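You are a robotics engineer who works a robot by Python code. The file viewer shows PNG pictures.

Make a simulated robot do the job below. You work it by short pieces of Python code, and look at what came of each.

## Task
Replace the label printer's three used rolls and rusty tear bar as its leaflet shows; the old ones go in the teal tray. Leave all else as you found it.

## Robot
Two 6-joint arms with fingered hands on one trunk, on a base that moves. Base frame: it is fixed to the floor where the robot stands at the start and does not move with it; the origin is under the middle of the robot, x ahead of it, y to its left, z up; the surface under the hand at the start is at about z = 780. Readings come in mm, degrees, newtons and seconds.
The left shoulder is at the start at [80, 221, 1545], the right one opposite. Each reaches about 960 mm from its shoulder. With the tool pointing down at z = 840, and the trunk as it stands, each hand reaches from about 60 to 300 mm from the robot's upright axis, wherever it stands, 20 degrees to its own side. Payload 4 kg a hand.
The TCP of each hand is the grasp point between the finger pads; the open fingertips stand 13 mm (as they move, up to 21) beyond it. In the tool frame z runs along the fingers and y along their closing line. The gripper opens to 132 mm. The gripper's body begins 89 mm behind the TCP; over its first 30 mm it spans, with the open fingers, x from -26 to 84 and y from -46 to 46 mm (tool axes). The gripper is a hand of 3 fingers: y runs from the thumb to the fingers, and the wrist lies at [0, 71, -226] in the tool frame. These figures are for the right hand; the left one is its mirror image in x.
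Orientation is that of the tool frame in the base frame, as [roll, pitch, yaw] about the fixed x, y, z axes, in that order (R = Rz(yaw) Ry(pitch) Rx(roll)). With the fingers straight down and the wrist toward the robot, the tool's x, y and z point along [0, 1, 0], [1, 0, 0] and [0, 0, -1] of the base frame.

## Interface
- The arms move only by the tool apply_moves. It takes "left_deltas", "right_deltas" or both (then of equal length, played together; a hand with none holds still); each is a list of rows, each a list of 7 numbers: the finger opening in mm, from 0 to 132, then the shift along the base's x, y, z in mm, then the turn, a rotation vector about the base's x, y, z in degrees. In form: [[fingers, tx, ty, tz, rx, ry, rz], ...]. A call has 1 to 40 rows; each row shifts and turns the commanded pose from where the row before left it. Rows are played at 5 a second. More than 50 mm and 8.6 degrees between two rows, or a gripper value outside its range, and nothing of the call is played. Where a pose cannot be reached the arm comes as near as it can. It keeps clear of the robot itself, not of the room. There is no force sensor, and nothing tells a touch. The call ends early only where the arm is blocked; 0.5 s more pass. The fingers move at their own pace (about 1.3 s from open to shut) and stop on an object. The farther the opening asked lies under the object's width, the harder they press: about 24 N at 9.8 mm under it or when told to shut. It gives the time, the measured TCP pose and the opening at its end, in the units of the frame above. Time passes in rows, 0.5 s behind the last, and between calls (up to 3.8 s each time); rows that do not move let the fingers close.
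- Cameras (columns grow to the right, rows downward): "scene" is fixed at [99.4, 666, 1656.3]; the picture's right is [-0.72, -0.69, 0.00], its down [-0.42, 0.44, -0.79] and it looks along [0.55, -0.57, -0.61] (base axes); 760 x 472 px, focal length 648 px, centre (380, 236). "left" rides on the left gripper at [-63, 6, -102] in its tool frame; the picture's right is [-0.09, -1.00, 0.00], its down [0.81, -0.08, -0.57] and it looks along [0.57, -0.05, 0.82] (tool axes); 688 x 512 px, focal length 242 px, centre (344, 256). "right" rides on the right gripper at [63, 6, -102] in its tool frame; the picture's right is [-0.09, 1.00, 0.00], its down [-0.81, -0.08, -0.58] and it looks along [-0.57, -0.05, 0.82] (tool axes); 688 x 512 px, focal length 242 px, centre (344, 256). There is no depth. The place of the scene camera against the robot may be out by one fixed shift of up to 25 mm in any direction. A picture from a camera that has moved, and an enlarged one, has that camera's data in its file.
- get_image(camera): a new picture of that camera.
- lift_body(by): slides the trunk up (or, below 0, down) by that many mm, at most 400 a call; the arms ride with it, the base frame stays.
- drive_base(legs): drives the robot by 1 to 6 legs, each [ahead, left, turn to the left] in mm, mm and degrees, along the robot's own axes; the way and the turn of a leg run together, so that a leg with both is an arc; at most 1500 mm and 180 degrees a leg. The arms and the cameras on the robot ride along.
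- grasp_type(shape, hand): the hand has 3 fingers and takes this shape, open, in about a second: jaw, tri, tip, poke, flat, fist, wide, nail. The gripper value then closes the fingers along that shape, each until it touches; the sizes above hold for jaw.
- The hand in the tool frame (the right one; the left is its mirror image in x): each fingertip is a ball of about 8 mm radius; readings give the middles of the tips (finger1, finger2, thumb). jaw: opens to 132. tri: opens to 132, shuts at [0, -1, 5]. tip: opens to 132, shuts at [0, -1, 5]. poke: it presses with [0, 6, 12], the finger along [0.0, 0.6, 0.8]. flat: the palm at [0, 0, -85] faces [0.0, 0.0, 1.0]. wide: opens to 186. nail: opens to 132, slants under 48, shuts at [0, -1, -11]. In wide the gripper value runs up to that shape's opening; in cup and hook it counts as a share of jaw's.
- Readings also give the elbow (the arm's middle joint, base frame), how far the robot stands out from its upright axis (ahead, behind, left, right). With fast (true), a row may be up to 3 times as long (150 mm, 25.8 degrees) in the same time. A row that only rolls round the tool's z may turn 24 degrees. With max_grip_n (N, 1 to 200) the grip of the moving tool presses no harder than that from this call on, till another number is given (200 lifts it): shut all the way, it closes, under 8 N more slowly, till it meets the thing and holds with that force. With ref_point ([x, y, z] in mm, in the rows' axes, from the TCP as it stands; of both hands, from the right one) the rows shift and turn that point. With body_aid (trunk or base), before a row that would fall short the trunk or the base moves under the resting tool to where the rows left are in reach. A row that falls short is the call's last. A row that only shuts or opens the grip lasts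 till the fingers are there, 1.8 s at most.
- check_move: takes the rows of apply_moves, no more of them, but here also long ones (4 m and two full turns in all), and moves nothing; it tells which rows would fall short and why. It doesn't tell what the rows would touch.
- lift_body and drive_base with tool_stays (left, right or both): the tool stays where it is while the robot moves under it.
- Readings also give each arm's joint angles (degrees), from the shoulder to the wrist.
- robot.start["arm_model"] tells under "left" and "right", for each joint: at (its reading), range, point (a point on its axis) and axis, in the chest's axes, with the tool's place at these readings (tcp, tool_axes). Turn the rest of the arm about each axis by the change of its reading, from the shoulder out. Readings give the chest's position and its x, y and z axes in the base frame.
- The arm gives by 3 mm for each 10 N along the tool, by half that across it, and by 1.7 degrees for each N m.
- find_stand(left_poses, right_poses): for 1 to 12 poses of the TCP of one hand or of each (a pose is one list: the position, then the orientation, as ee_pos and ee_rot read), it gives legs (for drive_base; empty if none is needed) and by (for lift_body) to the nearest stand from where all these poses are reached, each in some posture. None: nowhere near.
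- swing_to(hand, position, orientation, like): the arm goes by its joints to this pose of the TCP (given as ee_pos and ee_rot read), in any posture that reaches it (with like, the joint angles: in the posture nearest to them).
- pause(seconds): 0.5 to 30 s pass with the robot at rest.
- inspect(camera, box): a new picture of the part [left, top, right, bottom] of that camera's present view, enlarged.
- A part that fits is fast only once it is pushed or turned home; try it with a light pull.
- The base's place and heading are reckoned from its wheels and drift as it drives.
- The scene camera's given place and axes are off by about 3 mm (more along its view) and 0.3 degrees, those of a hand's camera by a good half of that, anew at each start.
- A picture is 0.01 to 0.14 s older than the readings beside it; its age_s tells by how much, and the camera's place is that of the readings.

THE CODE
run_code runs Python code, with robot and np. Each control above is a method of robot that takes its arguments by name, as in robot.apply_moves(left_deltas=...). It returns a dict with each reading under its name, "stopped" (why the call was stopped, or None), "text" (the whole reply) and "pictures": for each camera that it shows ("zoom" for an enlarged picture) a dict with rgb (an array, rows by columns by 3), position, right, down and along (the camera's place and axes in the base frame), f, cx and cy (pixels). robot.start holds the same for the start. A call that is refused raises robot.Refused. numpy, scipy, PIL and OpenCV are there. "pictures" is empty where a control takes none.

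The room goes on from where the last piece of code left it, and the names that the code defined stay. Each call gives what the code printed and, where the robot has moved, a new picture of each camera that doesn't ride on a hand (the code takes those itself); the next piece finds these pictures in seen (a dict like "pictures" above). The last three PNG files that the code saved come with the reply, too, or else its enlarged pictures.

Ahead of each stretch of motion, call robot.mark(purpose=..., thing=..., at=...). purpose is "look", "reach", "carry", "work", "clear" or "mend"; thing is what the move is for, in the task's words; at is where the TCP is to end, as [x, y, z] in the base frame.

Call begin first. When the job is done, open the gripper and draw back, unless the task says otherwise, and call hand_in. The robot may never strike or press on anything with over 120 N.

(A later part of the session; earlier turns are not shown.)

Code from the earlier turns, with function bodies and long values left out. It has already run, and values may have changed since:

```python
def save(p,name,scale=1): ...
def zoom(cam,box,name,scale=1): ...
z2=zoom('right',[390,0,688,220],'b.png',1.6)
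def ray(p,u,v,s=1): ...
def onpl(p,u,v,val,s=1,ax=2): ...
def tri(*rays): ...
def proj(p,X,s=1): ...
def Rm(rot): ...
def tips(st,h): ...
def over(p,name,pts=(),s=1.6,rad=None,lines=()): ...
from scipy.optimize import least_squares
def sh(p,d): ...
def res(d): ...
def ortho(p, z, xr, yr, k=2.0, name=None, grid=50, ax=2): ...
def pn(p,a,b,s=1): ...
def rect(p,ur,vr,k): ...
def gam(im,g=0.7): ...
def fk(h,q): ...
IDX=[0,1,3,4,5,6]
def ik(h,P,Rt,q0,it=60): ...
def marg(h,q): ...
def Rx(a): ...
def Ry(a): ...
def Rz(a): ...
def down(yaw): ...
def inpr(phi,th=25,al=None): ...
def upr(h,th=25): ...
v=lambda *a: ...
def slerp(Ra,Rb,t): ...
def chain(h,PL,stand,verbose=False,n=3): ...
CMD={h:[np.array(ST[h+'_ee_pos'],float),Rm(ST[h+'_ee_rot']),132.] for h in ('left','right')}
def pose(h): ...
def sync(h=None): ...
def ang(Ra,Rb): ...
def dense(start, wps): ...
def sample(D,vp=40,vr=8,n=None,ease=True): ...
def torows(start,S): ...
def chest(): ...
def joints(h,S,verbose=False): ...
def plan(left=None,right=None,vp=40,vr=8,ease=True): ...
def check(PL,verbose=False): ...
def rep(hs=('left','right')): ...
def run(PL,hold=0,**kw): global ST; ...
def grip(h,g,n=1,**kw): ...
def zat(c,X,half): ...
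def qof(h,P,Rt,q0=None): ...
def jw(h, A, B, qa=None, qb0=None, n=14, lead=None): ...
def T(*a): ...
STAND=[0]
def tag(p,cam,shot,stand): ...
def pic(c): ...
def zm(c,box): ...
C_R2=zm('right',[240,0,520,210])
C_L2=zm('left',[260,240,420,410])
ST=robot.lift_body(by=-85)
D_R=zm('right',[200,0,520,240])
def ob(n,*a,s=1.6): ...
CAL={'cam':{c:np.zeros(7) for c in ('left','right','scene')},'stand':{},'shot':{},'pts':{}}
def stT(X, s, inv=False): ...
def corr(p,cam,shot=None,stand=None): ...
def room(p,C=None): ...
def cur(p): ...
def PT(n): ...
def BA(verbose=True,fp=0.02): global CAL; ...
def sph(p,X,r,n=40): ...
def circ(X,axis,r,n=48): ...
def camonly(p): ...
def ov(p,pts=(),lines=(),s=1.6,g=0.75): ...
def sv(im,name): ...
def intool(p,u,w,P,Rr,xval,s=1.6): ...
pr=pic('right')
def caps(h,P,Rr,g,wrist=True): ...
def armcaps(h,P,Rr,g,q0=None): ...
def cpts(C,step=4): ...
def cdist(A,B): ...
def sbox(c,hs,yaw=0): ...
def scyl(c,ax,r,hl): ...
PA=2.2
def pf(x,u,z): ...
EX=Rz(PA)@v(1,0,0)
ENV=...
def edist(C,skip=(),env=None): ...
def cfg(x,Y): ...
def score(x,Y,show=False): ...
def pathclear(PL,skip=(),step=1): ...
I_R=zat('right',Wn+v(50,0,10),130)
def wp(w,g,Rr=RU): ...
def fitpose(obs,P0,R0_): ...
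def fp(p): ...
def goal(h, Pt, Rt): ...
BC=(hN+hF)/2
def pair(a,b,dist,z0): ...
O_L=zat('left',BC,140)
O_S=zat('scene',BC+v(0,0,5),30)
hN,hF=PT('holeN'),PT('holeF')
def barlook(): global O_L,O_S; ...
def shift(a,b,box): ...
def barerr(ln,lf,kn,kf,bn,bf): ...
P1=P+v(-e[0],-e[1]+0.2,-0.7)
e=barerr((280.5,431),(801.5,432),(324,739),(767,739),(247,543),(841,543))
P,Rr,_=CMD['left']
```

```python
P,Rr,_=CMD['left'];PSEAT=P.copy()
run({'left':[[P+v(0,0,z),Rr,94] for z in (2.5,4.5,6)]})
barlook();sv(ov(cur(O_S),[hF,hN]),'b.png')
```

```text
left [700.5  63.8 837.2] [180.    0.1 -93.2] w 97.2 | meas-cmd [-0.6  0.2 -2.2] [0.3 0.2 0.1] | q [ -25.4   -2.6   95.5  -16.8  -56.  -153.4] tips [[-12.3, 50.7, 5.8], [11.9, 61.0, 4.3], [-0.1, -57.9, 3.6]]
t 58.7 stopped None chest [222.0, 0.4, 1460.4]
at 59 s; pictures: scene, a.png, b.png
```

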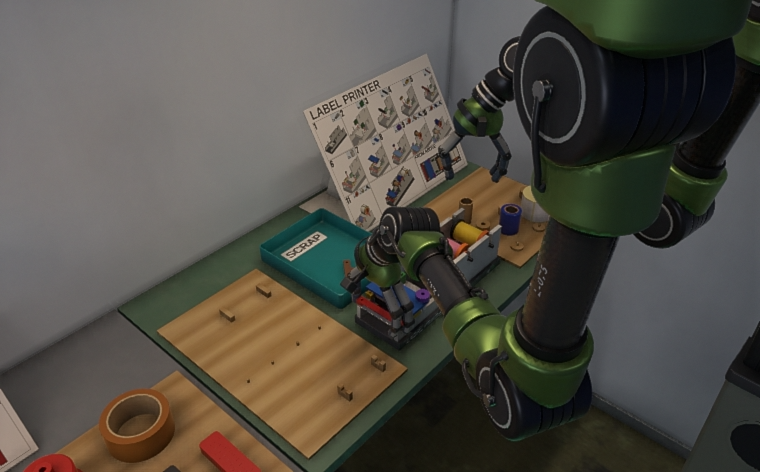

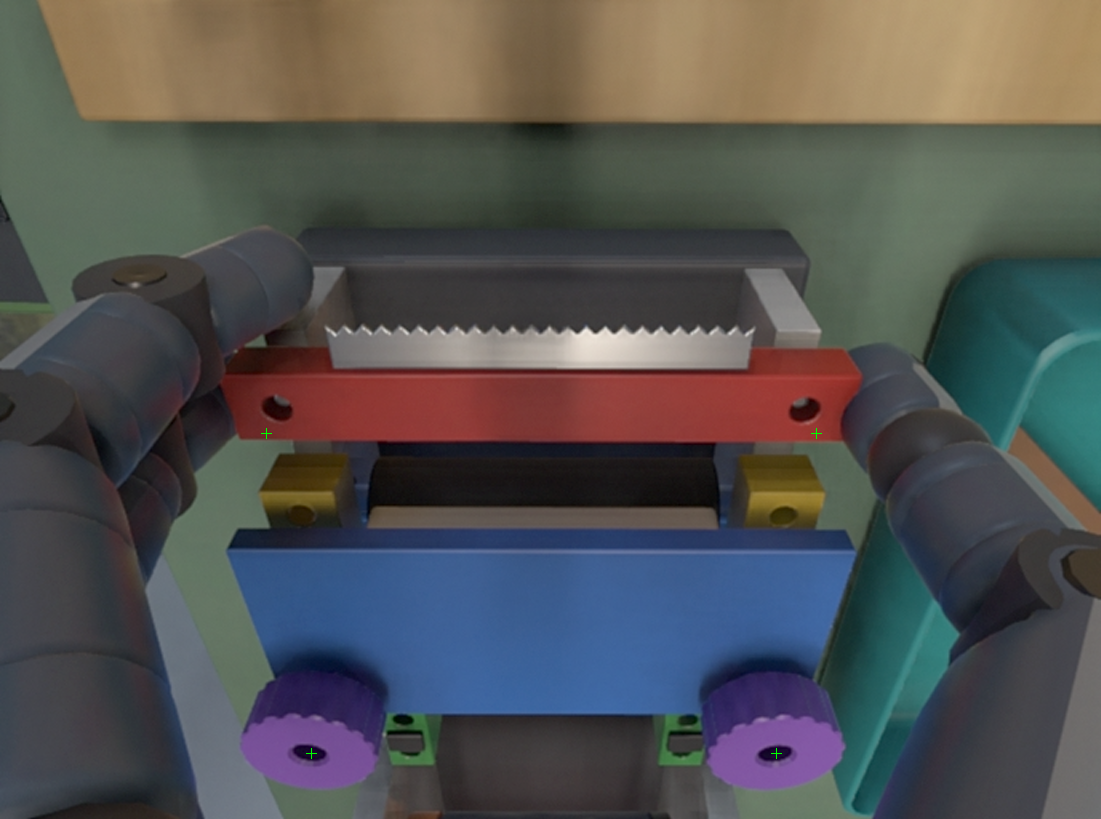

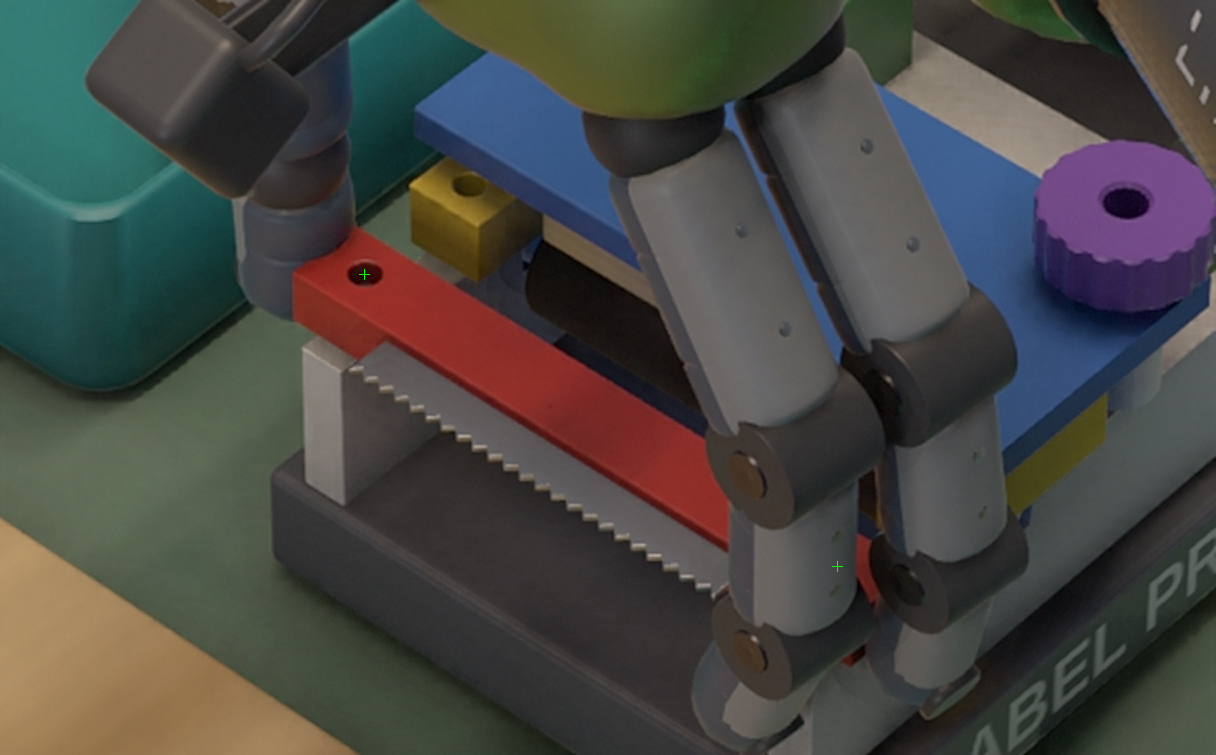

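```python
SL={1:pf(0,142.0,864.6),2:pf(0,201.7,864.7),3:pf(0,275.2,854.7)}
EZ=v(0,0,1)
def setroll(k,r):
    if r is None:
        for s_ in ('roll','col','fla','shaft'): ENV.pop(s_+str(k),None)
    else:
        ENV['roll%d'%k]=scyl(SL[k],EX,r,27.5);ENV['col%d'%k]=scyl(SL[k]-EX*32.7,EX,23.7,3.8);ENV['fla%d'%k]=scyl(SL[k]+EX*30,EX,23.7,3);ENV['shaft%d'%k]=scyl(SL[k],EX,4,57.3)
setroll(1,22.5);setroll(2,16.5);setroll(3,19.5)
NEW={'core':(v(798.8,-323.2,814.8),15.3),'blue':(v(707.9,-366.8,814.8),22.5),'white':(v(697.3,-462.3,814.8),37.3)}
for k,(c_,r) in NEW.items(): ENV[k]=scyl(c_,EZ,r,27.7)
for i,(a_,b_) in enumerate([(v(747.8,-322.4,797),v(658,-325.6,790)),(v(751,-412,797),v(661,-415.5,790)),(v(754,-502,797),v(664.2,-505.5,790))]):
    ENV['sock%d'%(i+1)]=scyl(a_,EZ,15,10);ENV['peg%d'%(i+1)]=scyl(b_,EZ,14,3);ENV['pin%d'%(i+1)]=scyl(b_,EZ,3,10.5)
ENV['bar']=sbox(pf(0,-3,834),v(53.5,10.5,5),PA)
AL=2.2
# radii from the pictures
pc=room(C_R2);pd=room(D_R)
print('yellow',np.linalg.norm(onpl(pd,492,468,854.7,1.6)-onpl(pd,411,587,854.7,1.6)),'pink',np.linalg.norm(onpl(pd,341,685,864.7,1.6)-onpl(pd,280,779,864.7,1.6)),'flange',np.linalg.norm(onpl(pd,490,445,854.7,1.6)-onpl(pd,396,588,854.7,1.6)))
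def virt(stand):
    global ST
    keep=ST;ST=dict(ST);ST['chest position']=[stand[0]+2,stand[1],stand[2]];return keep
keep=virt((220,-335,1460))
S3=v(754,-502,847)
q=np.array([16,-6,0,98,2,-73,-88.])
def tst(name,P,Rt,g,skip=(),h='left'):
    global q
    C,q,m=armcaps(h,P,Rt,g,q);print(name.ljust(12),q[IDX],round(m),edist(C,skip));return C
for ph in (30,40): tst('r1 %d'%ph,SL[1]+EX*1,inpr(ph),55,('roll1','shaft1'))
setroll(1,None)
for ph in (10,20,30): tst('core in %d'%ph,SL[1]+EX*3,inpr(ph),38)
setroll(1,15.3)
for ph in (-10,0,10): tst('r2 %d'%ph,SL[2]+EX*2,inpr(ph),42,('roll2','shaft2'))
setroll(2,None)
for ph in (-10,-18,-25): tst('blue in %d'%ph,SL[2]+EX*1,inpr(ph),52)
setroll(2,22.5)
for ph in (0,-10,-20): tst('r3 %d'%ph,SL[3]+EX*1,inpr(ph),48,('roll3','shaft3'))
setroll(3,None)
for ph in (-25,-30,-35,-40): tst('white in %d'%ph,SL[3]-EX*2,inpr(ph),82)
setroll(1,22.5);setroll(2,16.5);setroll(3,19.5)
q=np.array([-30,18,0,44,86,-54,-4.])
for h_ in (-30,-45,-60): CA=tst('s3 %d'%h_,S3-EZ*1,upr(h_),50)
for h_ in (-30,-45,-60): tst('s3 core %d'%h_,S3-EZ*3,upr(h_),36)
for h_,t_ in ((0,45),(-10,40),(-20,50)): tst('core %d %d'%(h_,t_),NEW['core'][0]+EZ*5,upr(h_,t_),46,('core',))
for h_ in (0,-15,-30): tst('blue %d'%h_,NEW['blue'][0]+EZ*0,upr(h_),60,('blue','core'))
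for h_ in (0,-15,-30,-45): tst('white %d'%h_,NEW['white'][0]+EZ*2,upr(h_),88,('blue','white','core'))
for h_,s_,g in ((-45,1,45),(-45,3,30),(-45,-2,75)):
    CA=caps('left',S3-EZ*s_,upr(h_),g)
    for yb in (-150,-135,-120,-105):
        q=np.array([8,8,0,87,33,-72,123.]);CB,q,m=armcaps('right',S3+EZ*38,down(yb),56,q);print(g,yb,cdist(CA,CB),round(m),edist(CB)[0])
ST=keep
```

```text
yellow 39.67720677683005 pink 39.52530817015191 flange 46.71689763105865
r1 30        [ 12.3  -9.4 104.5  -8.8 -74.2 -85. ] 41 [(2.6, 'roll2', 'fb_dist'), (3.4, 'knobN', 'th_pip'), (4.7, 'front', 'th_dist')]
r1 40        [ 18.6  -8.1 101.5   2.9 -74.6 -90.7] 40 [(-0.4, 'plate', 'th_pip'), (-0.1, 'knobN', 'th_pip'), (-0.0, 'front', 'th_dist')]
core in 10   [ -1.2  -9.9 105.1 -32.9 -77.3 -73.6] 38 [(0.6, 'roll2', 'fb_dip'), (2.9, 'col2', 'fb_dip'), (7.7, 'fla2', 'fa_dist')]
core in 20   [  5.6  -9.8 105.5 -20.9 -75.1 -79.1] 40 [(5.6, 'col2', 'fb_dip'), (6.6, 'roll2', 'fb_dist'), (9.4, 'fla2', 'fa_dist')]
core in 30   [ 12.3  -9.1 104.2  -8.8 -74.2 -84.9] 41 [(6.6, 'knobN', 'th_pip'), (8.6, 'roll2', 'fb_dist'), (8.9, 'front', 'th_dist')]
r2 -10       [-23.2  -4.9  96.2 -55.1 -92.4 -59.6] 23 [(1.9, 'wallN', 'fb_pip'), (2.3, 'roll1', 'th_dip'), (4.3, 'col3', 'fb_mid')]
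r2 0         [-17.9  -7.  100.9 -45.6 -87.8 -61.7] 27 [(-4.4, 'roll1', 'th_dip'), (4.7, 'fla2', 'fa_dist'), (6.9, 'shaft1', 'th_dip')]
r2 10        [-11.8  -8.7 104.  -35.3 -83.3 -64.8] 32 [(-9.2, 'roll1', 'th_dip'), (-0.3, 'col1', 'th_pip'), (2.1, 'shaft1', 'th_dip')]
blue in -10  [-23.3  -5.   96.4 -55.1 -92.4 -59.5] 23 [(-0.8, 'roll1', 'th_dist'), (1.5, 'roll3', 'fb_dip'), (1.5, 'wallN', 'fb_pip')]
blue in -18  [-26.9  -3.   91.5 -62.1 -96.  -58.3] 19 [(-3.8, 'col3', 'fb_pip'), (-2.9, 'wallN', 'fb_pip'), (-1.6, 'roll3', 'fb_mid')]
blue in -25  [-29.7  -1.   86.5 -67.9 -98.9 -57.5] 16 [(-11.4, 'col3', 'fb_pip'), (-5.9, 'roll3', 'fb_mid'), (-3.0, 'wallN', 'fb_prox')]
r3 0         [-28.8  -2.3  94.4 -46.  -94.4 -52.8] 21 [(-4.1, 'roll2', 'th_dip'), (3.4, 'col2', 'th_pip'), (5.9, 'wallN', 'fb_pip')]
r3 -10       [-33.2   0.8  88.4 -54.4 -99.4 -52. ] 16 [(0.2, 'roll2', 'th_dip'), (6.8, 'fla3', 'fa_dist'), (8.0, 'wallN', 'fb_pip')]
r3 -20       [ -36.9    4.3   80.8  -62.1 -103.7  -51.5] 11 [(6.6, 'roll2', 'th_dip'), (6.8, 'fla3', 'fa_dist'), (10.8, 'wallN', 'fb_prox')]
white in -25 [ -38.7    5.9   76.8  -65.6 -106.   -51.2] 9 [(-4.5, 'roll2', 'th_dist'), (12.6, 'col2', 'th_dip'), (13.7, 'wallN', 'fb_dip')]
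white in -30 [ -40.     7.9   71.9  -69.  -108.   -50.9] 7 [(-1.7, 'roll2', 'th_dist'), (12.8, 'wallN', 'fb_dip'), (14.6, 'pbase', 'fb_dist')]
white in -35 [ -41.2   10.1   66.5  -72.2 -109.8  -50.4] 5 [(1.8, 'roll2', 'th_dist'), (11.4, 'pbase', 'fb_dist'), (11.7, 'wallN', 'fb_dip')]
white in -40 [ -42.2   12.5   60.4  -75.2 -111.6  -49.6] 3 [(5.6, 'roll2', 'th_dist'), (8.5, 'pbase', 'fb_dist'), (10.6, 'wallN', 'fb_dip')]
s3 -30       [-35.7   6.3  64.1  84.8 -35.3   9.2] 62 [(6.1, 'white', 'fa_pip'), (24.9, 'sock3', 'fa_dist'), (31.2, 'sock2', 'fa_dip')]
s3 -45       [-28.3  10.5  58.5  80.8 -55.9   3.8] 57 [(10.7, 'white', 'th_pip'), (20.0, 'wallN', 'wrist'), (22.3, 'blue', 'ball')]
s3 -60       [-23.1  18.9  46.5  76.4 -73.5  -4.2] 42 [(3.8, 'white', 'th_dip'), (15.6, 'blue', 'ball'), (21.5, 'wallF', 'wrist')]
s3 core -30  [-35.7   6.4  63.5  85.4 -35.2   8.5] 61 [(3.4, 'white', 'fa_pip'), (19.4, 'sock3', 'fa_dist'), (31.9, 'sock2', 'fa_pip')]
s3 core -45  [-28.3  10.7  57.9  81.1 -55.9   3.2] 56 [(7.7, 'white', 'th_pip'), (18.5, 'wallN', 'wrist'), (19.3, 'sock3', 'fa_dist')]
s3 core -60  [-23.1  19.2  45.7  76.6 -73.4  -4.8] 42 [(2.3, 'white', 'th_dip'), (13.6, 'blue', 'ball'), (19.2, 'sock3', 'fa_dist')]
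core 0 45    [-22.2   0.8  77.4  46.1 -33.1  65.8] 67 [(6.0, 'wallF', 'fa_pip'), (12.8, 'rboard', 'fa_dist'), (19.3, 'table', 'fa_dist')]
core -10 40  [-17.9   0.3  75.4  60.8 -39.9  42. ] 66 [(-0.1, 'wallF', 'fa_pip'), (9.6, 'wallN', 'ball'), (11.4, 'blue', 'th_prox')]
core -20 50  [-13.7   5.2  74.5  54.1 -59.2  47.7] 56 [(-0.5, 'wallF', 'fa_prox'), (12.3, 'blue', 'th_pip'), (13.3, 'rboard', 'fa_dist')]
blue 0       [-41.6  -8.9  74.9 164.3  -5.3 -58.1] 0 [(2.0, 'white', 'th_dip'), (6.8, 'rboard', 'fa_dist'), (12.4, 'pin1', 'fa_pip')]
blue -15     [-29.8 -10.2  76.   95.8 -26.8   0.4] 56 [(6.8, 'rboard', 'fa_dist'), (7.8, 'sock1', 'fa_dist'), (9.0, 'white', 'th_dip')]
blue -30     [-18.6  -7.7  73.6  84.6 -50.7   0.8] 58 [(-0.1, 'sock1', 'fa_dist'), (6.8, 'rboard', 'fa_dist'), (13.3, 'table', 'fa_dist')]
white 0      [-54.9   0.9  65.1  67.4  12.2  43.8] 52 [(8.8, 'peg2', 'fa_dip'), (8.8, 'rboard', 'fa_dist'), (9.8, 'pin2', 'fa_dip')]
white -15    [-45.9  -2.8  69.1 -69.5  12.3 171.9] 0 [(8.8, 'rboard', 'fa_dist'), (11.7, 'pin3', 'th_dip'), (15.3, 'table', 'fa_dist')]
white -30    [-35.7  -2.6  68.9 -89.4  35.  182.2] -10 [(4.8, 'sock2', 'fa_dist'), (8.5, 'pin3', 'th_dist'), (8.8, 'rboard', 'fa_dist')]
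white -45    [-26.9   1.3  64.5 -97.5  56.7 179.7] -8 [(-2.9, 'sock2', 'fa_dist'), (6.3, 'pin3', 'th_dist'), (8.8, 'rboard', 'fa_dist')]
45 -150 (np.float64(5.7), 'fb_dip', 'th_dist') 22 (31.5, 'white', 'fb_dist')
45 -135 (np.float64(-0.4), 'fb_dip', 'th_dist') 39 (35.8, 'white', 'fb_dist')
45 -120 (np.float64(-1.3), 'fb_dip', 'th_dist') 35 (41.6, 'white', 'fb_dist')
45 -105 (np.float64(2.0), 'fb_mid', 'th_dist') 26 (39.5, 'white', 'th_dist')
30 -150 (np.float64(5.4), 'fb_dip', 'th_dist') 22 (31.5, 'white', 'fb_dist')
30 -135 (np.float64(0.2), 'fb_dip', 'th_dist') 39 (35.8, 'white', 'fb_dist')
30 -120 (np.float64(-0.6), 'fb_dip', 'th_dist') 35 (41.6, 'white', 'fb_dist')
30 -105 (np.float64(0.4), 'fb_mid', 'th_dist') 26 (39.5, 'white', 'th_dist')
75 -150 (np.float64(8.1), 'fb_dist', 'th_dist') 22 (31.5, 'white', 'fb_dist')
75 -135 (np.float64(4.4), 'fb_dip', 'th_dist') 39 (35.8, 'white', 'fb_dist')
75 -120 (np.float64(3.6), 'fb_dip', 'th_dist') 35 (41.6, 'white', 'fb_dist')
75 -105 (np.float64(6.2), 'fb_pip', 'th_dip') 26 (39.5, 'white', 'th_dist')
at 59 s; pictures: none, as the robot has not moved
```

```python
Pi,Ri=v(870.9,-51.3,904.5),Rm([-135.8,-15.5,-7.4])
for xv in (22,23): print('32:',intool(camonly(I_R),1037,443,Pi,Ri,xv),intool(camonly(I_R),816,315,Pi,Ri,xv))
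print('70:',intool(camonly(pr),870,397,v(721.9,-217.9,1000.5),Rm(ST['right_ee_rot']),23))
def cyl_lines(p,c,ax,r,h0,h1):
    ax=np.array(ax,float);d=c-p['position'];d=d-ax*(d@ax);D=np.linalg.norm(d);d/=D;n=np.cross(ax,d);out=[]
    for s_ in (1,-1):
        o=c+r*(-d*r/D+s_*n*np.sqrt(1-(r/D)**2));out.append([o+ax*h0,o+ax*h1])
    return out
def spindle_lines(p,c,ax,rr,collar=True):
    # ax points to the flange
    Ls=[circ(c+ax*27,ax,23.5),circ(c+ax*33,ax,23.5),circ(c+ax*57.3,ax,3.3),circ(c-ax*57.3,ax,3.3)]+cyl_lines(p,c,ax,4,-57,-40)+cyl_lines(p,c,ax,4,40,57)
    if collar: Ls+=[circ(c-ax*29,ax,23.5),circ(c-ax*36.5,ax,23.5)]
    if rr: Ls+=cyl_lines(p,c,ax,rr,-28,27)
    return Ls
for nm,p in (('a.png',room(D_R)),('b.png',room(z2)),('c.png',room(C_L2))):
    sv(ov(p,[],sum([spindle_lines(p,SL[k],EX,r) for k,r in ((1,22.5),(2,17),(3,19.5))],[])),nm)
```

```text
32: [ 22.   48.3 -40.2] [22.  38.  -8.4]
32: [ 23.   47.3 -41.7] [ 23.   37.2 -10.7]
70: [ 23.   55.  -49.6]
at 59 s; pictures: a.png, b.png, c.png
```

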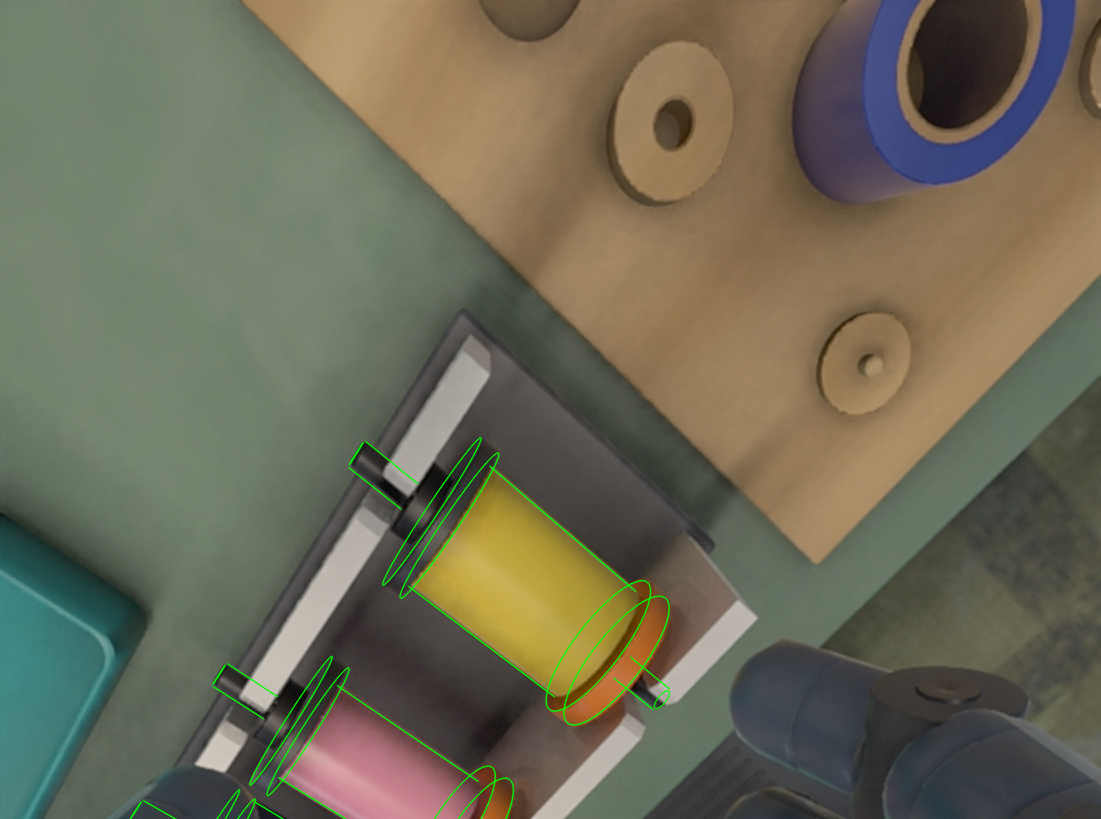

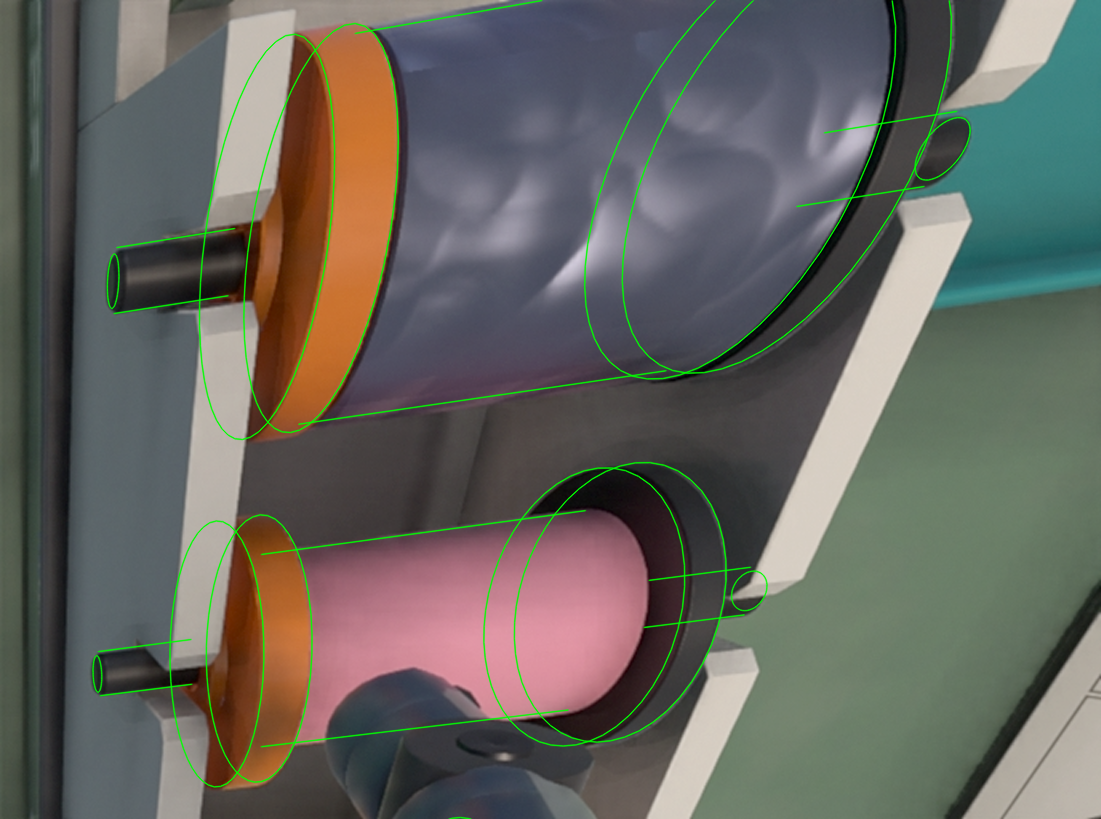

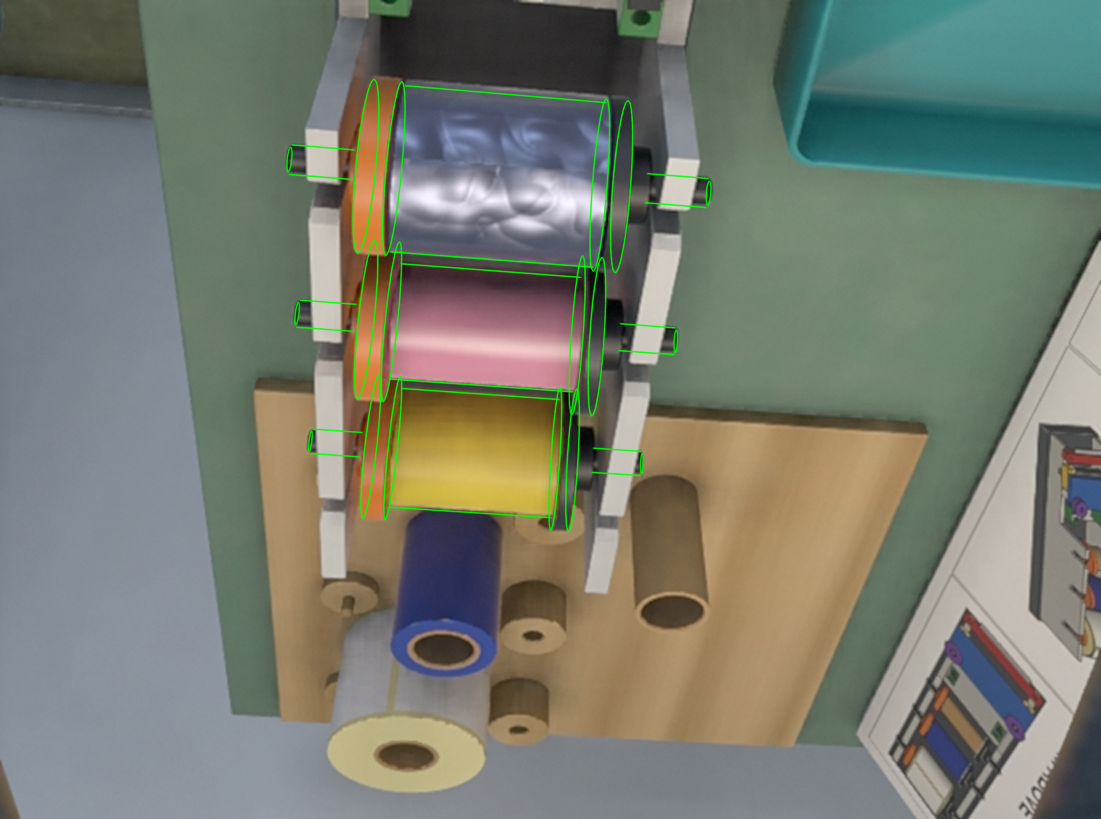

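```python
GG=[0,32,52,70,88,132];PIPy=[40,48,52,55,58,58];PIPz=[-35,-41,-46,-50,-50,-50];DIPy=[24,38,46,52,58,69];DIPz=[-6,-10,-14,-17,-17,-19]
def caps(h,P,Rr,g,wrist=True):
    m=-1 if h=='left' else 1
    py,pz,dy,dz=[np.interp(g,GG,a) for a in (PIPy,PIPz,DIPy,DIPz)];C=[]
    for nm,x,s in (('fa',12,1),('fb',-12,1),('th',0,-1)):
        tip=v(x,s*(g/2+8.5),5 if s>0 else 4);dip=v(x,s*dy,dz);pip=v(x,s*py,pz);b=v(x*1.2,s*33,-95);e=0 if s>0 else 0.7
        C+=[(nm+'_dist',tip,dip,8.+e),(nm+'_dip',dip-v(2.5,0,0),dip+v(2.5,0,0),8.8+e),(nm+'_mid',dip,pip,8.3+e),(nm+'_pip',pip-v(2,0,0),pip+v(2,0,0),9.8+2*e),(nm+'_prox',pip,b,9.7+2*e)]
    C+=[('ball',v(0,-8,-135),v(0,10,-135),45.),('cam',v(67*m,6,-107),v(68*m,6,-108),20.),('neck',v(0,10,-150),v(0,71,-226),38.)]
    if wrist: C+=[('wrist',v(0,71,-226),v(0,71,-227),58.)]
    return [(n,P+Rr@a_,P+Rr@b_,r) for n,a_,b_,r in C]
def gp(c,Rr,ax,s): return c+ax*s-Rr[:,2]*3.5     # TCP for a grip whose tip centres lie s toward the flange
def best(name,k,g,phis,ths=(20,23,26),ss=(0,2,4)):
    out=[]
    for th in ths:
        for s_ in ss:
            r=[]
            for ph in phis:
                Rt=inpr(ph,th);r.append((edist(caps('left',gp(SL[k],Rt,EX,s_),Rt,g),('roll%d'%k,'shaft%d'%k))[:2],ph))
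            b=max(r,key=lambda a:a[0][0][0]);out.append((b[0][0][0],th,s_,b[1],b[0]))
    print(name)
    for o in sorted(out,reverse=True)[:4]: print('  ',o[1:])
setroll(1,23);setroll(2,17.2);setroll(3,19)
best('r1 out',1,55,range(15,45,4))
setroll(1,15.3);best('core in',1,37,range(10,40,4))
best('pink out',2,43,range(-22,4,3))
setroll(2,22.5);best('blue in',2,50,range(-22,0,2))
best('yellow out',3,47,range(-28,-8,4))
setroll(3,37.3);best('white in',3,80,range(-42,-28,4),ss=(-3,0))
setroll(1,23);setroll(2,17.2);setroll(3,19)
```

```text
r1 out
   (20, 4, 31, [(5.6, 'roll2', 'fb_dist'), (7.0, 'front', 'th_dist')])
   (20, 2, 31, [(5.6, 'roll2', 'fb_dist'), (7.0, 'front', 'th_dist')])
   (20, 0, 31, [(5.6, 'roll2', 'fb_dist'), (7.0, 'front', 'th_dist')])
   (23, 4, 31, [(5.2, 'roll2', 'fb_dist'), (7.0, 'front', 'th_dist')])
core in
   (23, 0, 26, [(7.6, 'fla1', 'fa_dist'), (8.2, 'col2', 'fb_dip')])
   (20, 0, 26, [(7.5, 'fla1', 'fa_dist'), (9.2, 'col2', 'fb_dip')])
   (26, 0, 26, [(7.3, 'col2', 'fb_dip'), (7.8, 'fla1', 'fa_dist')])
   (26, 2, 30, [(5.9, 'fla1', 'fa_dist'), (7.2, 'knobN', 'th_pip')])
pink out
   (20, 2, -13, [(4.6, 'roll1', 'th_dist'), (5.3, 'roll3', 'fb_dip')])
   (23, 4, -13, [(4.4, 'fla2', 'fa_dist'), (4.5, 'roll1', 'th_dist')])
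   (20, 0, -13, [(4.4, 'col3', 'fb_mid'), (4.6, 'roll1', 'th_dist')])
   (23, 2, -13, [(4.3, 'col3', 'fb_mid'), (4.5, 'roll1', 'th_dist')])
blue in
   (20, 4, -14, [(2.4, 'roll3', 'fb_dip'), (2.6, 'roll1', 'th_dist')])
   (20, 2, -14, [(2.4, 'roll3', 'fb_dip'), (2.6, 'roll1', 'th_dist')])
   (20, 0, -14, [(2.4, 'roll3', 'fb_dip'), (2.6, 'col3', 'fb_mid')])
   (26, 4, -14, [(2.3, 'roll3', 'fb_dip'), (2.4, 'col3', 'fb_mid')])
yellow out
   (26, 0, -28, [(9.0, 'fla3', 'fa_dist'), (11.6, 'col3', 'fb_dist')])
   (23, 0, -28, [(8.8, 'fla3', 'fa_dist'), (11.5, 'col3', 'fb_dist')])
   (20, 0, -28, [(8.6, 'fla3', 'fa_dist'), (11.4, 'col3', 'fb_dist')])
   (26, 2, -28, [(7.2, 'fla3', 'fa_dist'), (12.3, 'roll2', 'th_dist')])
white in
   (23, 0, -42, [(10.6, 'roll2', 'th_dist'), (10.7, 'pbase', 'fb_dist')])
   (20, 0, -42, [(10.6, 'roll2', 'th_dist'), (11.1, 'pbase', 'fb_dist')])
   (20, -3, -42, [(10.6, 'roll2', 'th_dist'), (11.1, 'pbase', 'fb_dist')])
   (23, -3, -42, [(10.5, 'wallN', 'fb_dip'), (10.6, 'roll2', 'th_dist')])
at 59 s; pictures: none, as the robot has not moved
```

```python
TH=23
def RF(X): return stT(X,CAL['stand'].get(STAND[0],np.zeros(3)),True)
def SY(): return CAL['stand'].get(STAND[0],np.zeros(3))[2]
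R1g=inpr(31,TH,PA-SY());P1g=gp(RF(SL[1]),R1g,EX,1);Ppre=P1g-R1g[:,2]*85;print(P1g,Ppre)
robot.mark(purpose='clear',thing='new tear bar',at=[701,64,890])
P,Rr,_=CMD['left'];P=P+v(0,0,-2)
run({'left':[[P,Rr,124]]},max_grip_n=200)
robot.mark(purpose='reach',thing='used ribbon roll',at=list(P1g))
PL=plan(left=[(P+v(0,0,60),Rr,124,20),(v(685,30,945),slerp(Rr,R1g,0.5),90,40),(Ppre,R1g,56)],vp=30)
check(PL);pathclear(PL,skip=('bar',))
```

```text
[703.6 -81.7 867.4] [668.9 -42.7 934.4]
left [699.2  63.  837.1] [-179.9    0.   -93.2] w 108.1 | meas-cmd [-1.9 -0.6 -0.3] [0.2 0.1 0.1] | q [ -25.4   -2.6   95.6  -16.8  -56.  -153.4] tips [[-12.3, 56.1, 6.8], [11.7, 67.2, 5.3], [0.5, -62.8, 3.8]]
t 59.5 stopped None chest [220.5, 1.7, 1460.7]
left 17 rows; min margin 15.2 end [-38.3  -2.3 109.2 -19.9 -99.8 -41. ]
every row is in reach
left fingertips at the last pose, as now bent (base frame): [[662.0, -103.0, 958.0], [684.0, -104.0, 971.0], [668.0, 14.0, 895.0]]
{'left': (15.9, 'plate', 'fa_dist', 0), 'arms': (np.float64(121.2), 'fa_dip', 'th_dip', 16)}
at 60 s; pictures: scene
```

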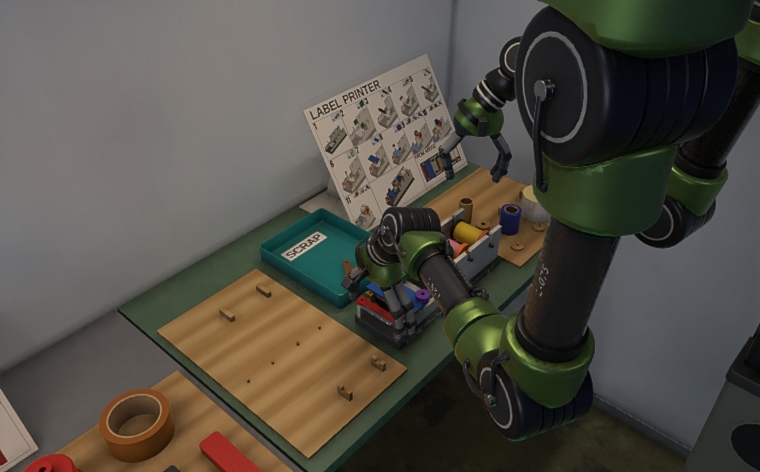

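```python
grip('left',124)
if ST['left_gripper_width']>118:
    run(PL)
    a=zat('scene',BC+v(0,0,5),36);sv(ov(cur(a),[hF,hN]),'b.png')
    Q_L=pic('left');sv(ov(Q_L),'a.png')
```

```text
left [699.5  63.2 837. ] [-179.9    0.   -93.2] w 122.8 | meas-cmd [-1.6 -0.4 -0.4] [0.2 0.1 0.1] | q [ -25.4   -2.6   95.5  -16.8  -55.9 -153.4] tips [[-12.4, 70.1, 4.9], [12.4, 70.4, 5.4], [0.1, -70.4, 3.9]]
t 60.0 stopped None chest [220.6, 1.8, 1460.6]
left [667.6 -42.8 933.8] [147.3 -19.7  14.3] w 56.1 | meas-cmd [-1.3 -0.1 -0.6] [ 0.4 -0.  -0. ] | q [ -39.    -2.8  110.2  -20.5 -100.5  -40.8] tips [[-12.3, 36.8, 5.5], [12.5, 36.4, 5.2], [0.1, -36.4, 3.5]]
t 63.9 stopped None chest [220.6, 1.5, 1460.6]
at 64 s; pictures: scene, b.png, a.png
```

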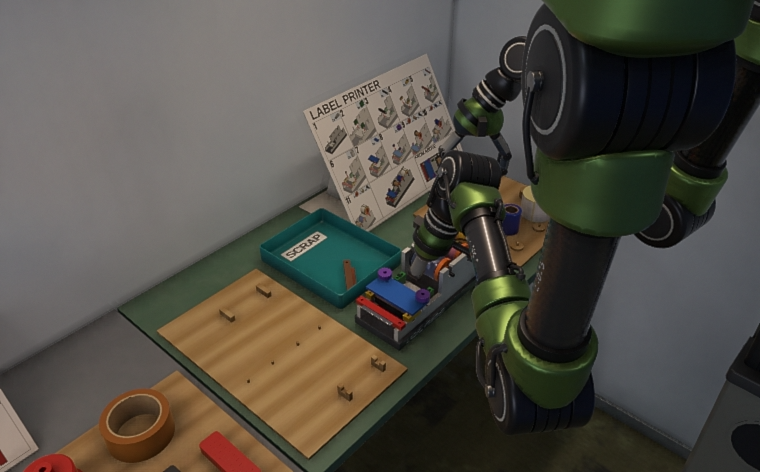

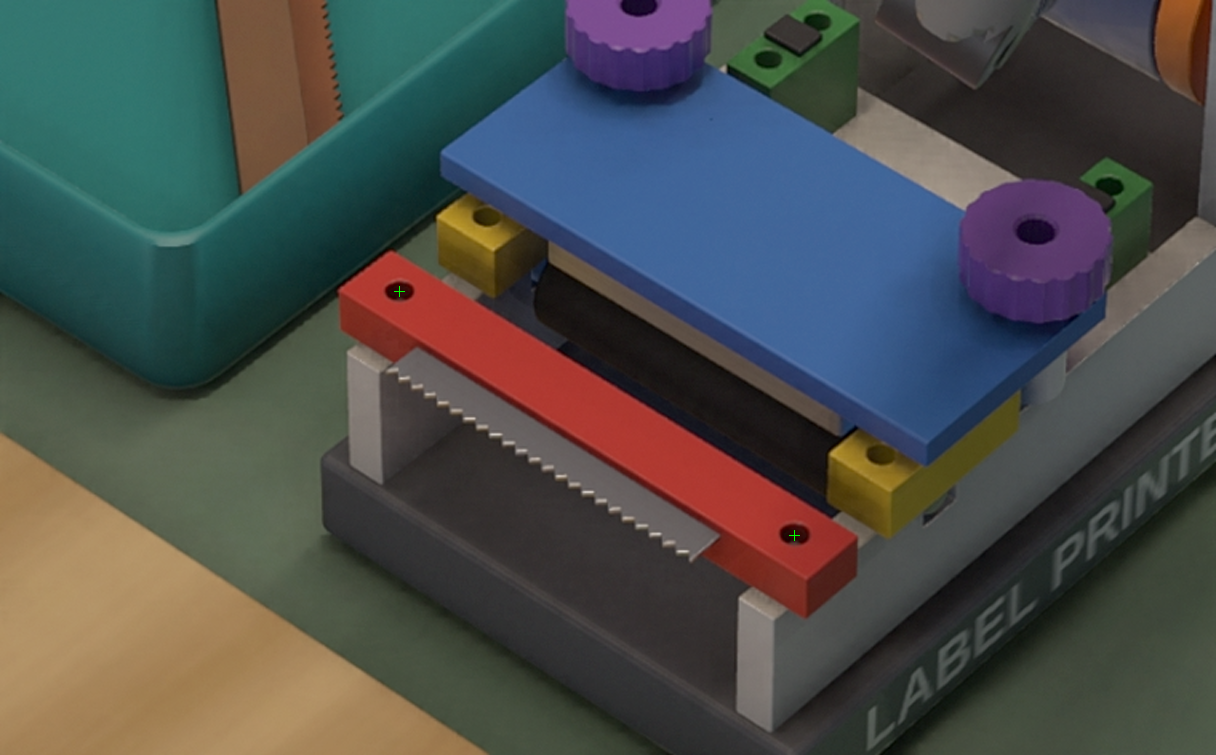

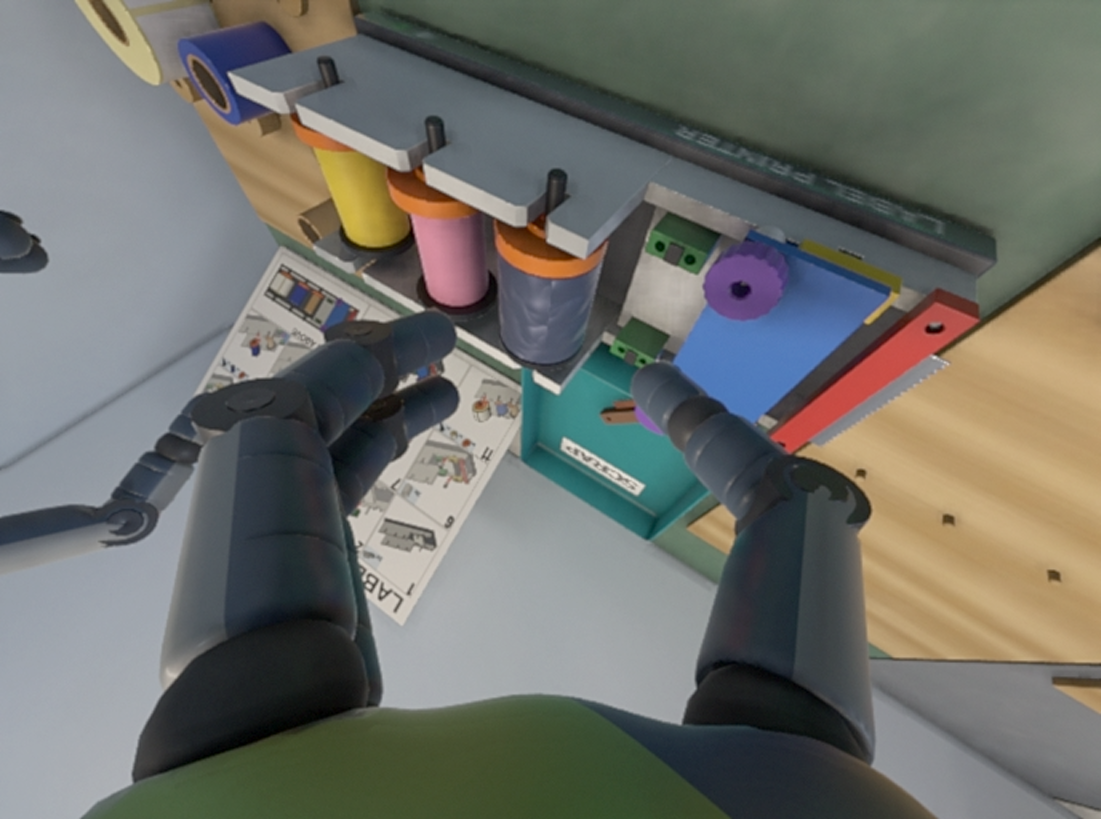

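```python
Q_L2=zm('left',[120,0,520,300])
ST=robot.drive_base(legs=[[0,-345,0]],tool_stays='left');STAND[0]=2
print(ST['text']);sync()
S_L=zm('left',[120,0,640,390]);S_R=pic('right')
sv(ov(S_L),'a.png');sv(ov(S_R),'b.png');sv(ov(Q_L2),'c.png')
```

```text
t: 71.5
left_ee_pos: [671.7, -48.2, 935.1]
left_ee_rot: [147.3, -19.7, 14.1]
left_gripper_width: 56.7
left_shape: jaw
left_fingertips: [[-12.3, 36.8, 5.5], [11.7, 35.8, 4.6], [0.1, -36.4, 3.5]]
left_joint angles: [23.3, -11.2, 0.0, 118.3, -4.1, -86.5, -98.7]
left_elbow: [270.2, -141.5, 1085.6]
right_ee_pos: [720.9, -569.4, 998.9]
right_ee_rot: [180.0, -0.1, -45.2]
right_gripper_width: 69.4
right_shape: jaw
right_fingertips: [[11.8, 42.9, 5.7], [-11.4, 43.6, 5.2], [-0.1, -44.2, 3.4]]
right_joint angles: [8.1, 2.3, 0.0, 117.7, 30.8, -92.5, 136.3]
right_elbow: [356.7, -572.6, 1085.2]
trunk travel left (down, up): [-713.0, 127.0]
robot x, y, heading: [223.5, -348.6, 0.0]
stands out: [562.0, 290.0, 407.0, 329.0]
chest position: [225.0, -347.7, 1460.2]
chest axes: [[1.0, 0.0017, -0.0015], [-0.0017, 1.0, 0.0], [0.0015, 0.0, 1.0]]
at 71 s; pictures: scene, a.png, b.png, c.png
```

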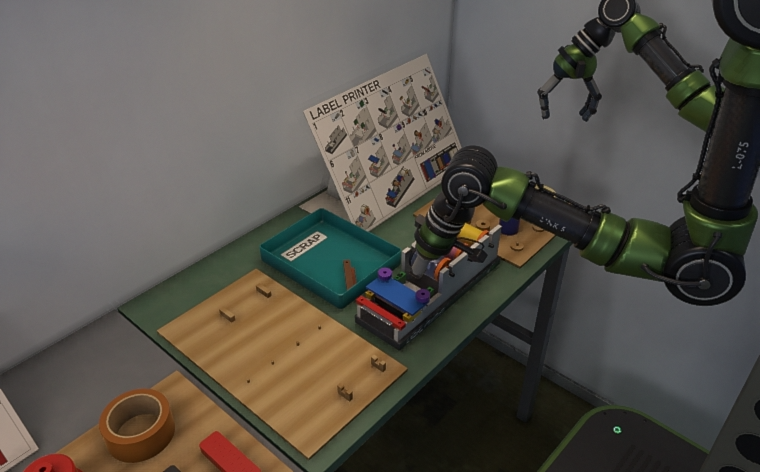

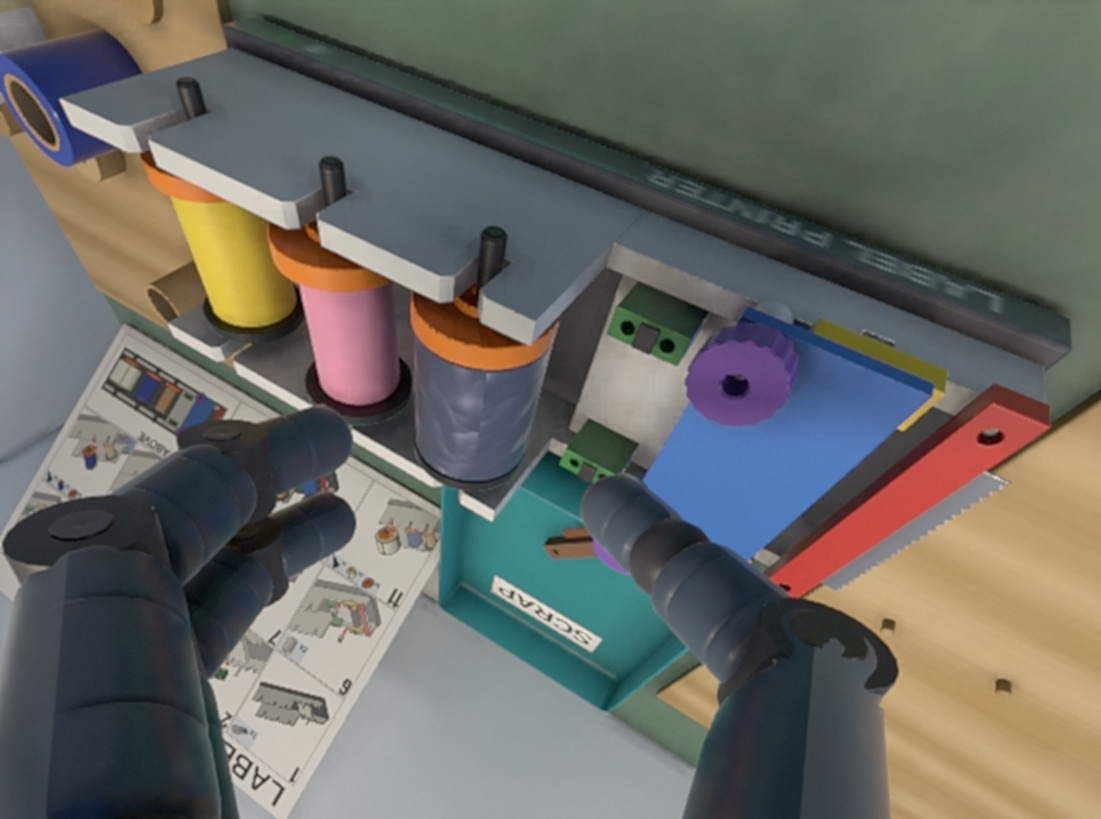

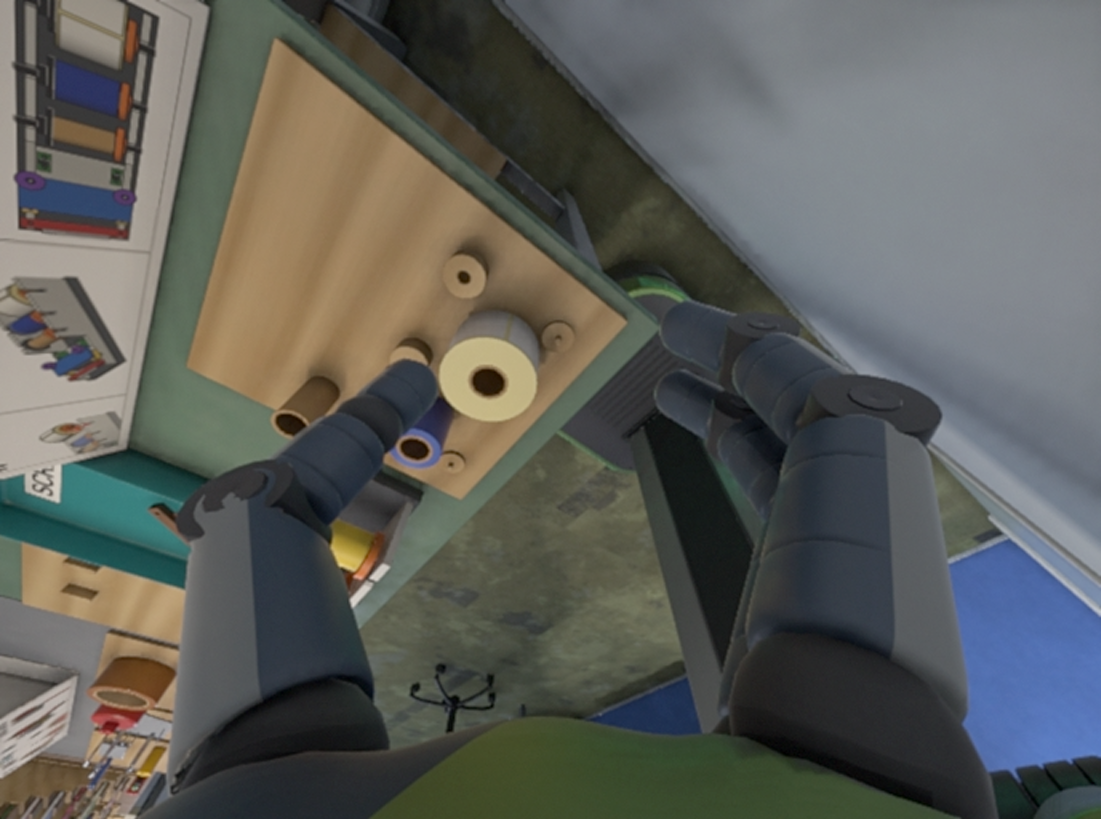

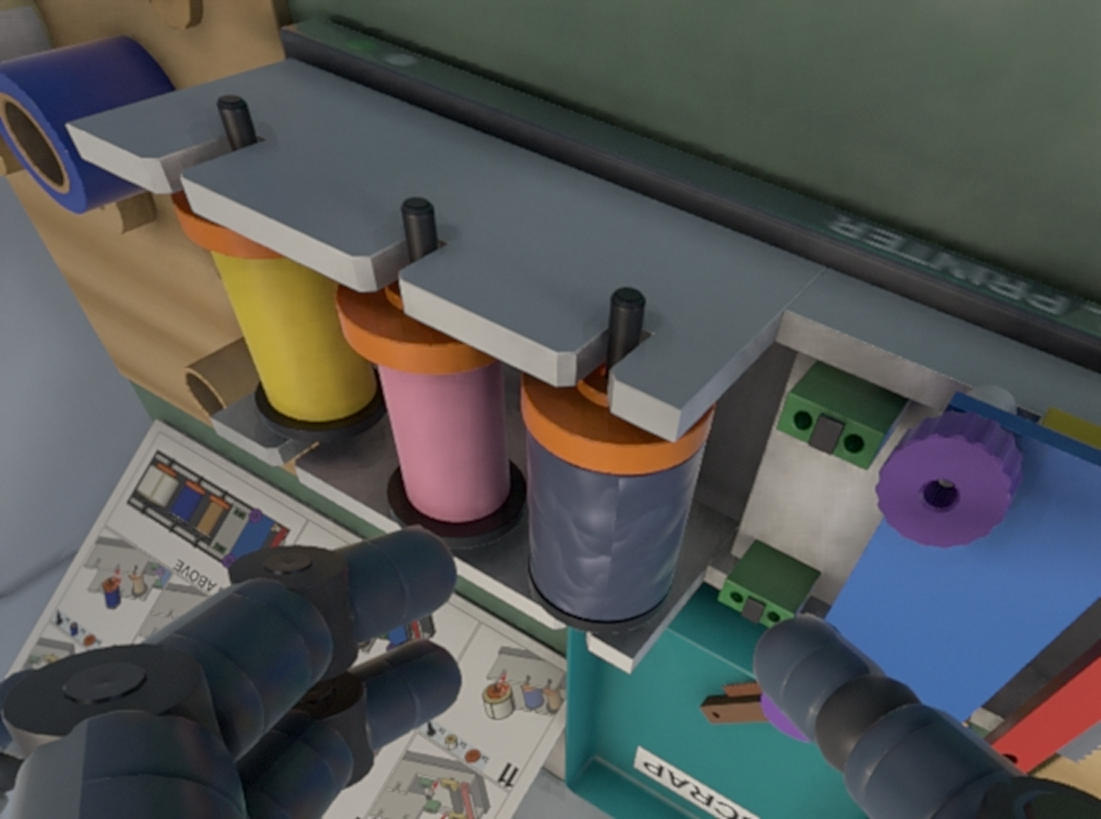

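```python
S_R2=zm('right',[200,130,440,320]);S_R3=zm('right',[100,0,440,320]);S_S=zm('scene',[520,60,620,130])
sv(ov(S_R2),'a.png');sv(ov(S_R3),'b.png');sv(ov(S_S,tips(ST,'right'),g=0.6),'c.png');print(tips(ST,'right'));ST_S=ST
```

```text
[[ 698.8 -608.   993.2]
 [ 681.9 -592.   993.7]
 [ 752.2 -538.2  995.5]]
at 71 s; pictures: a.png, b.png, c.png
```

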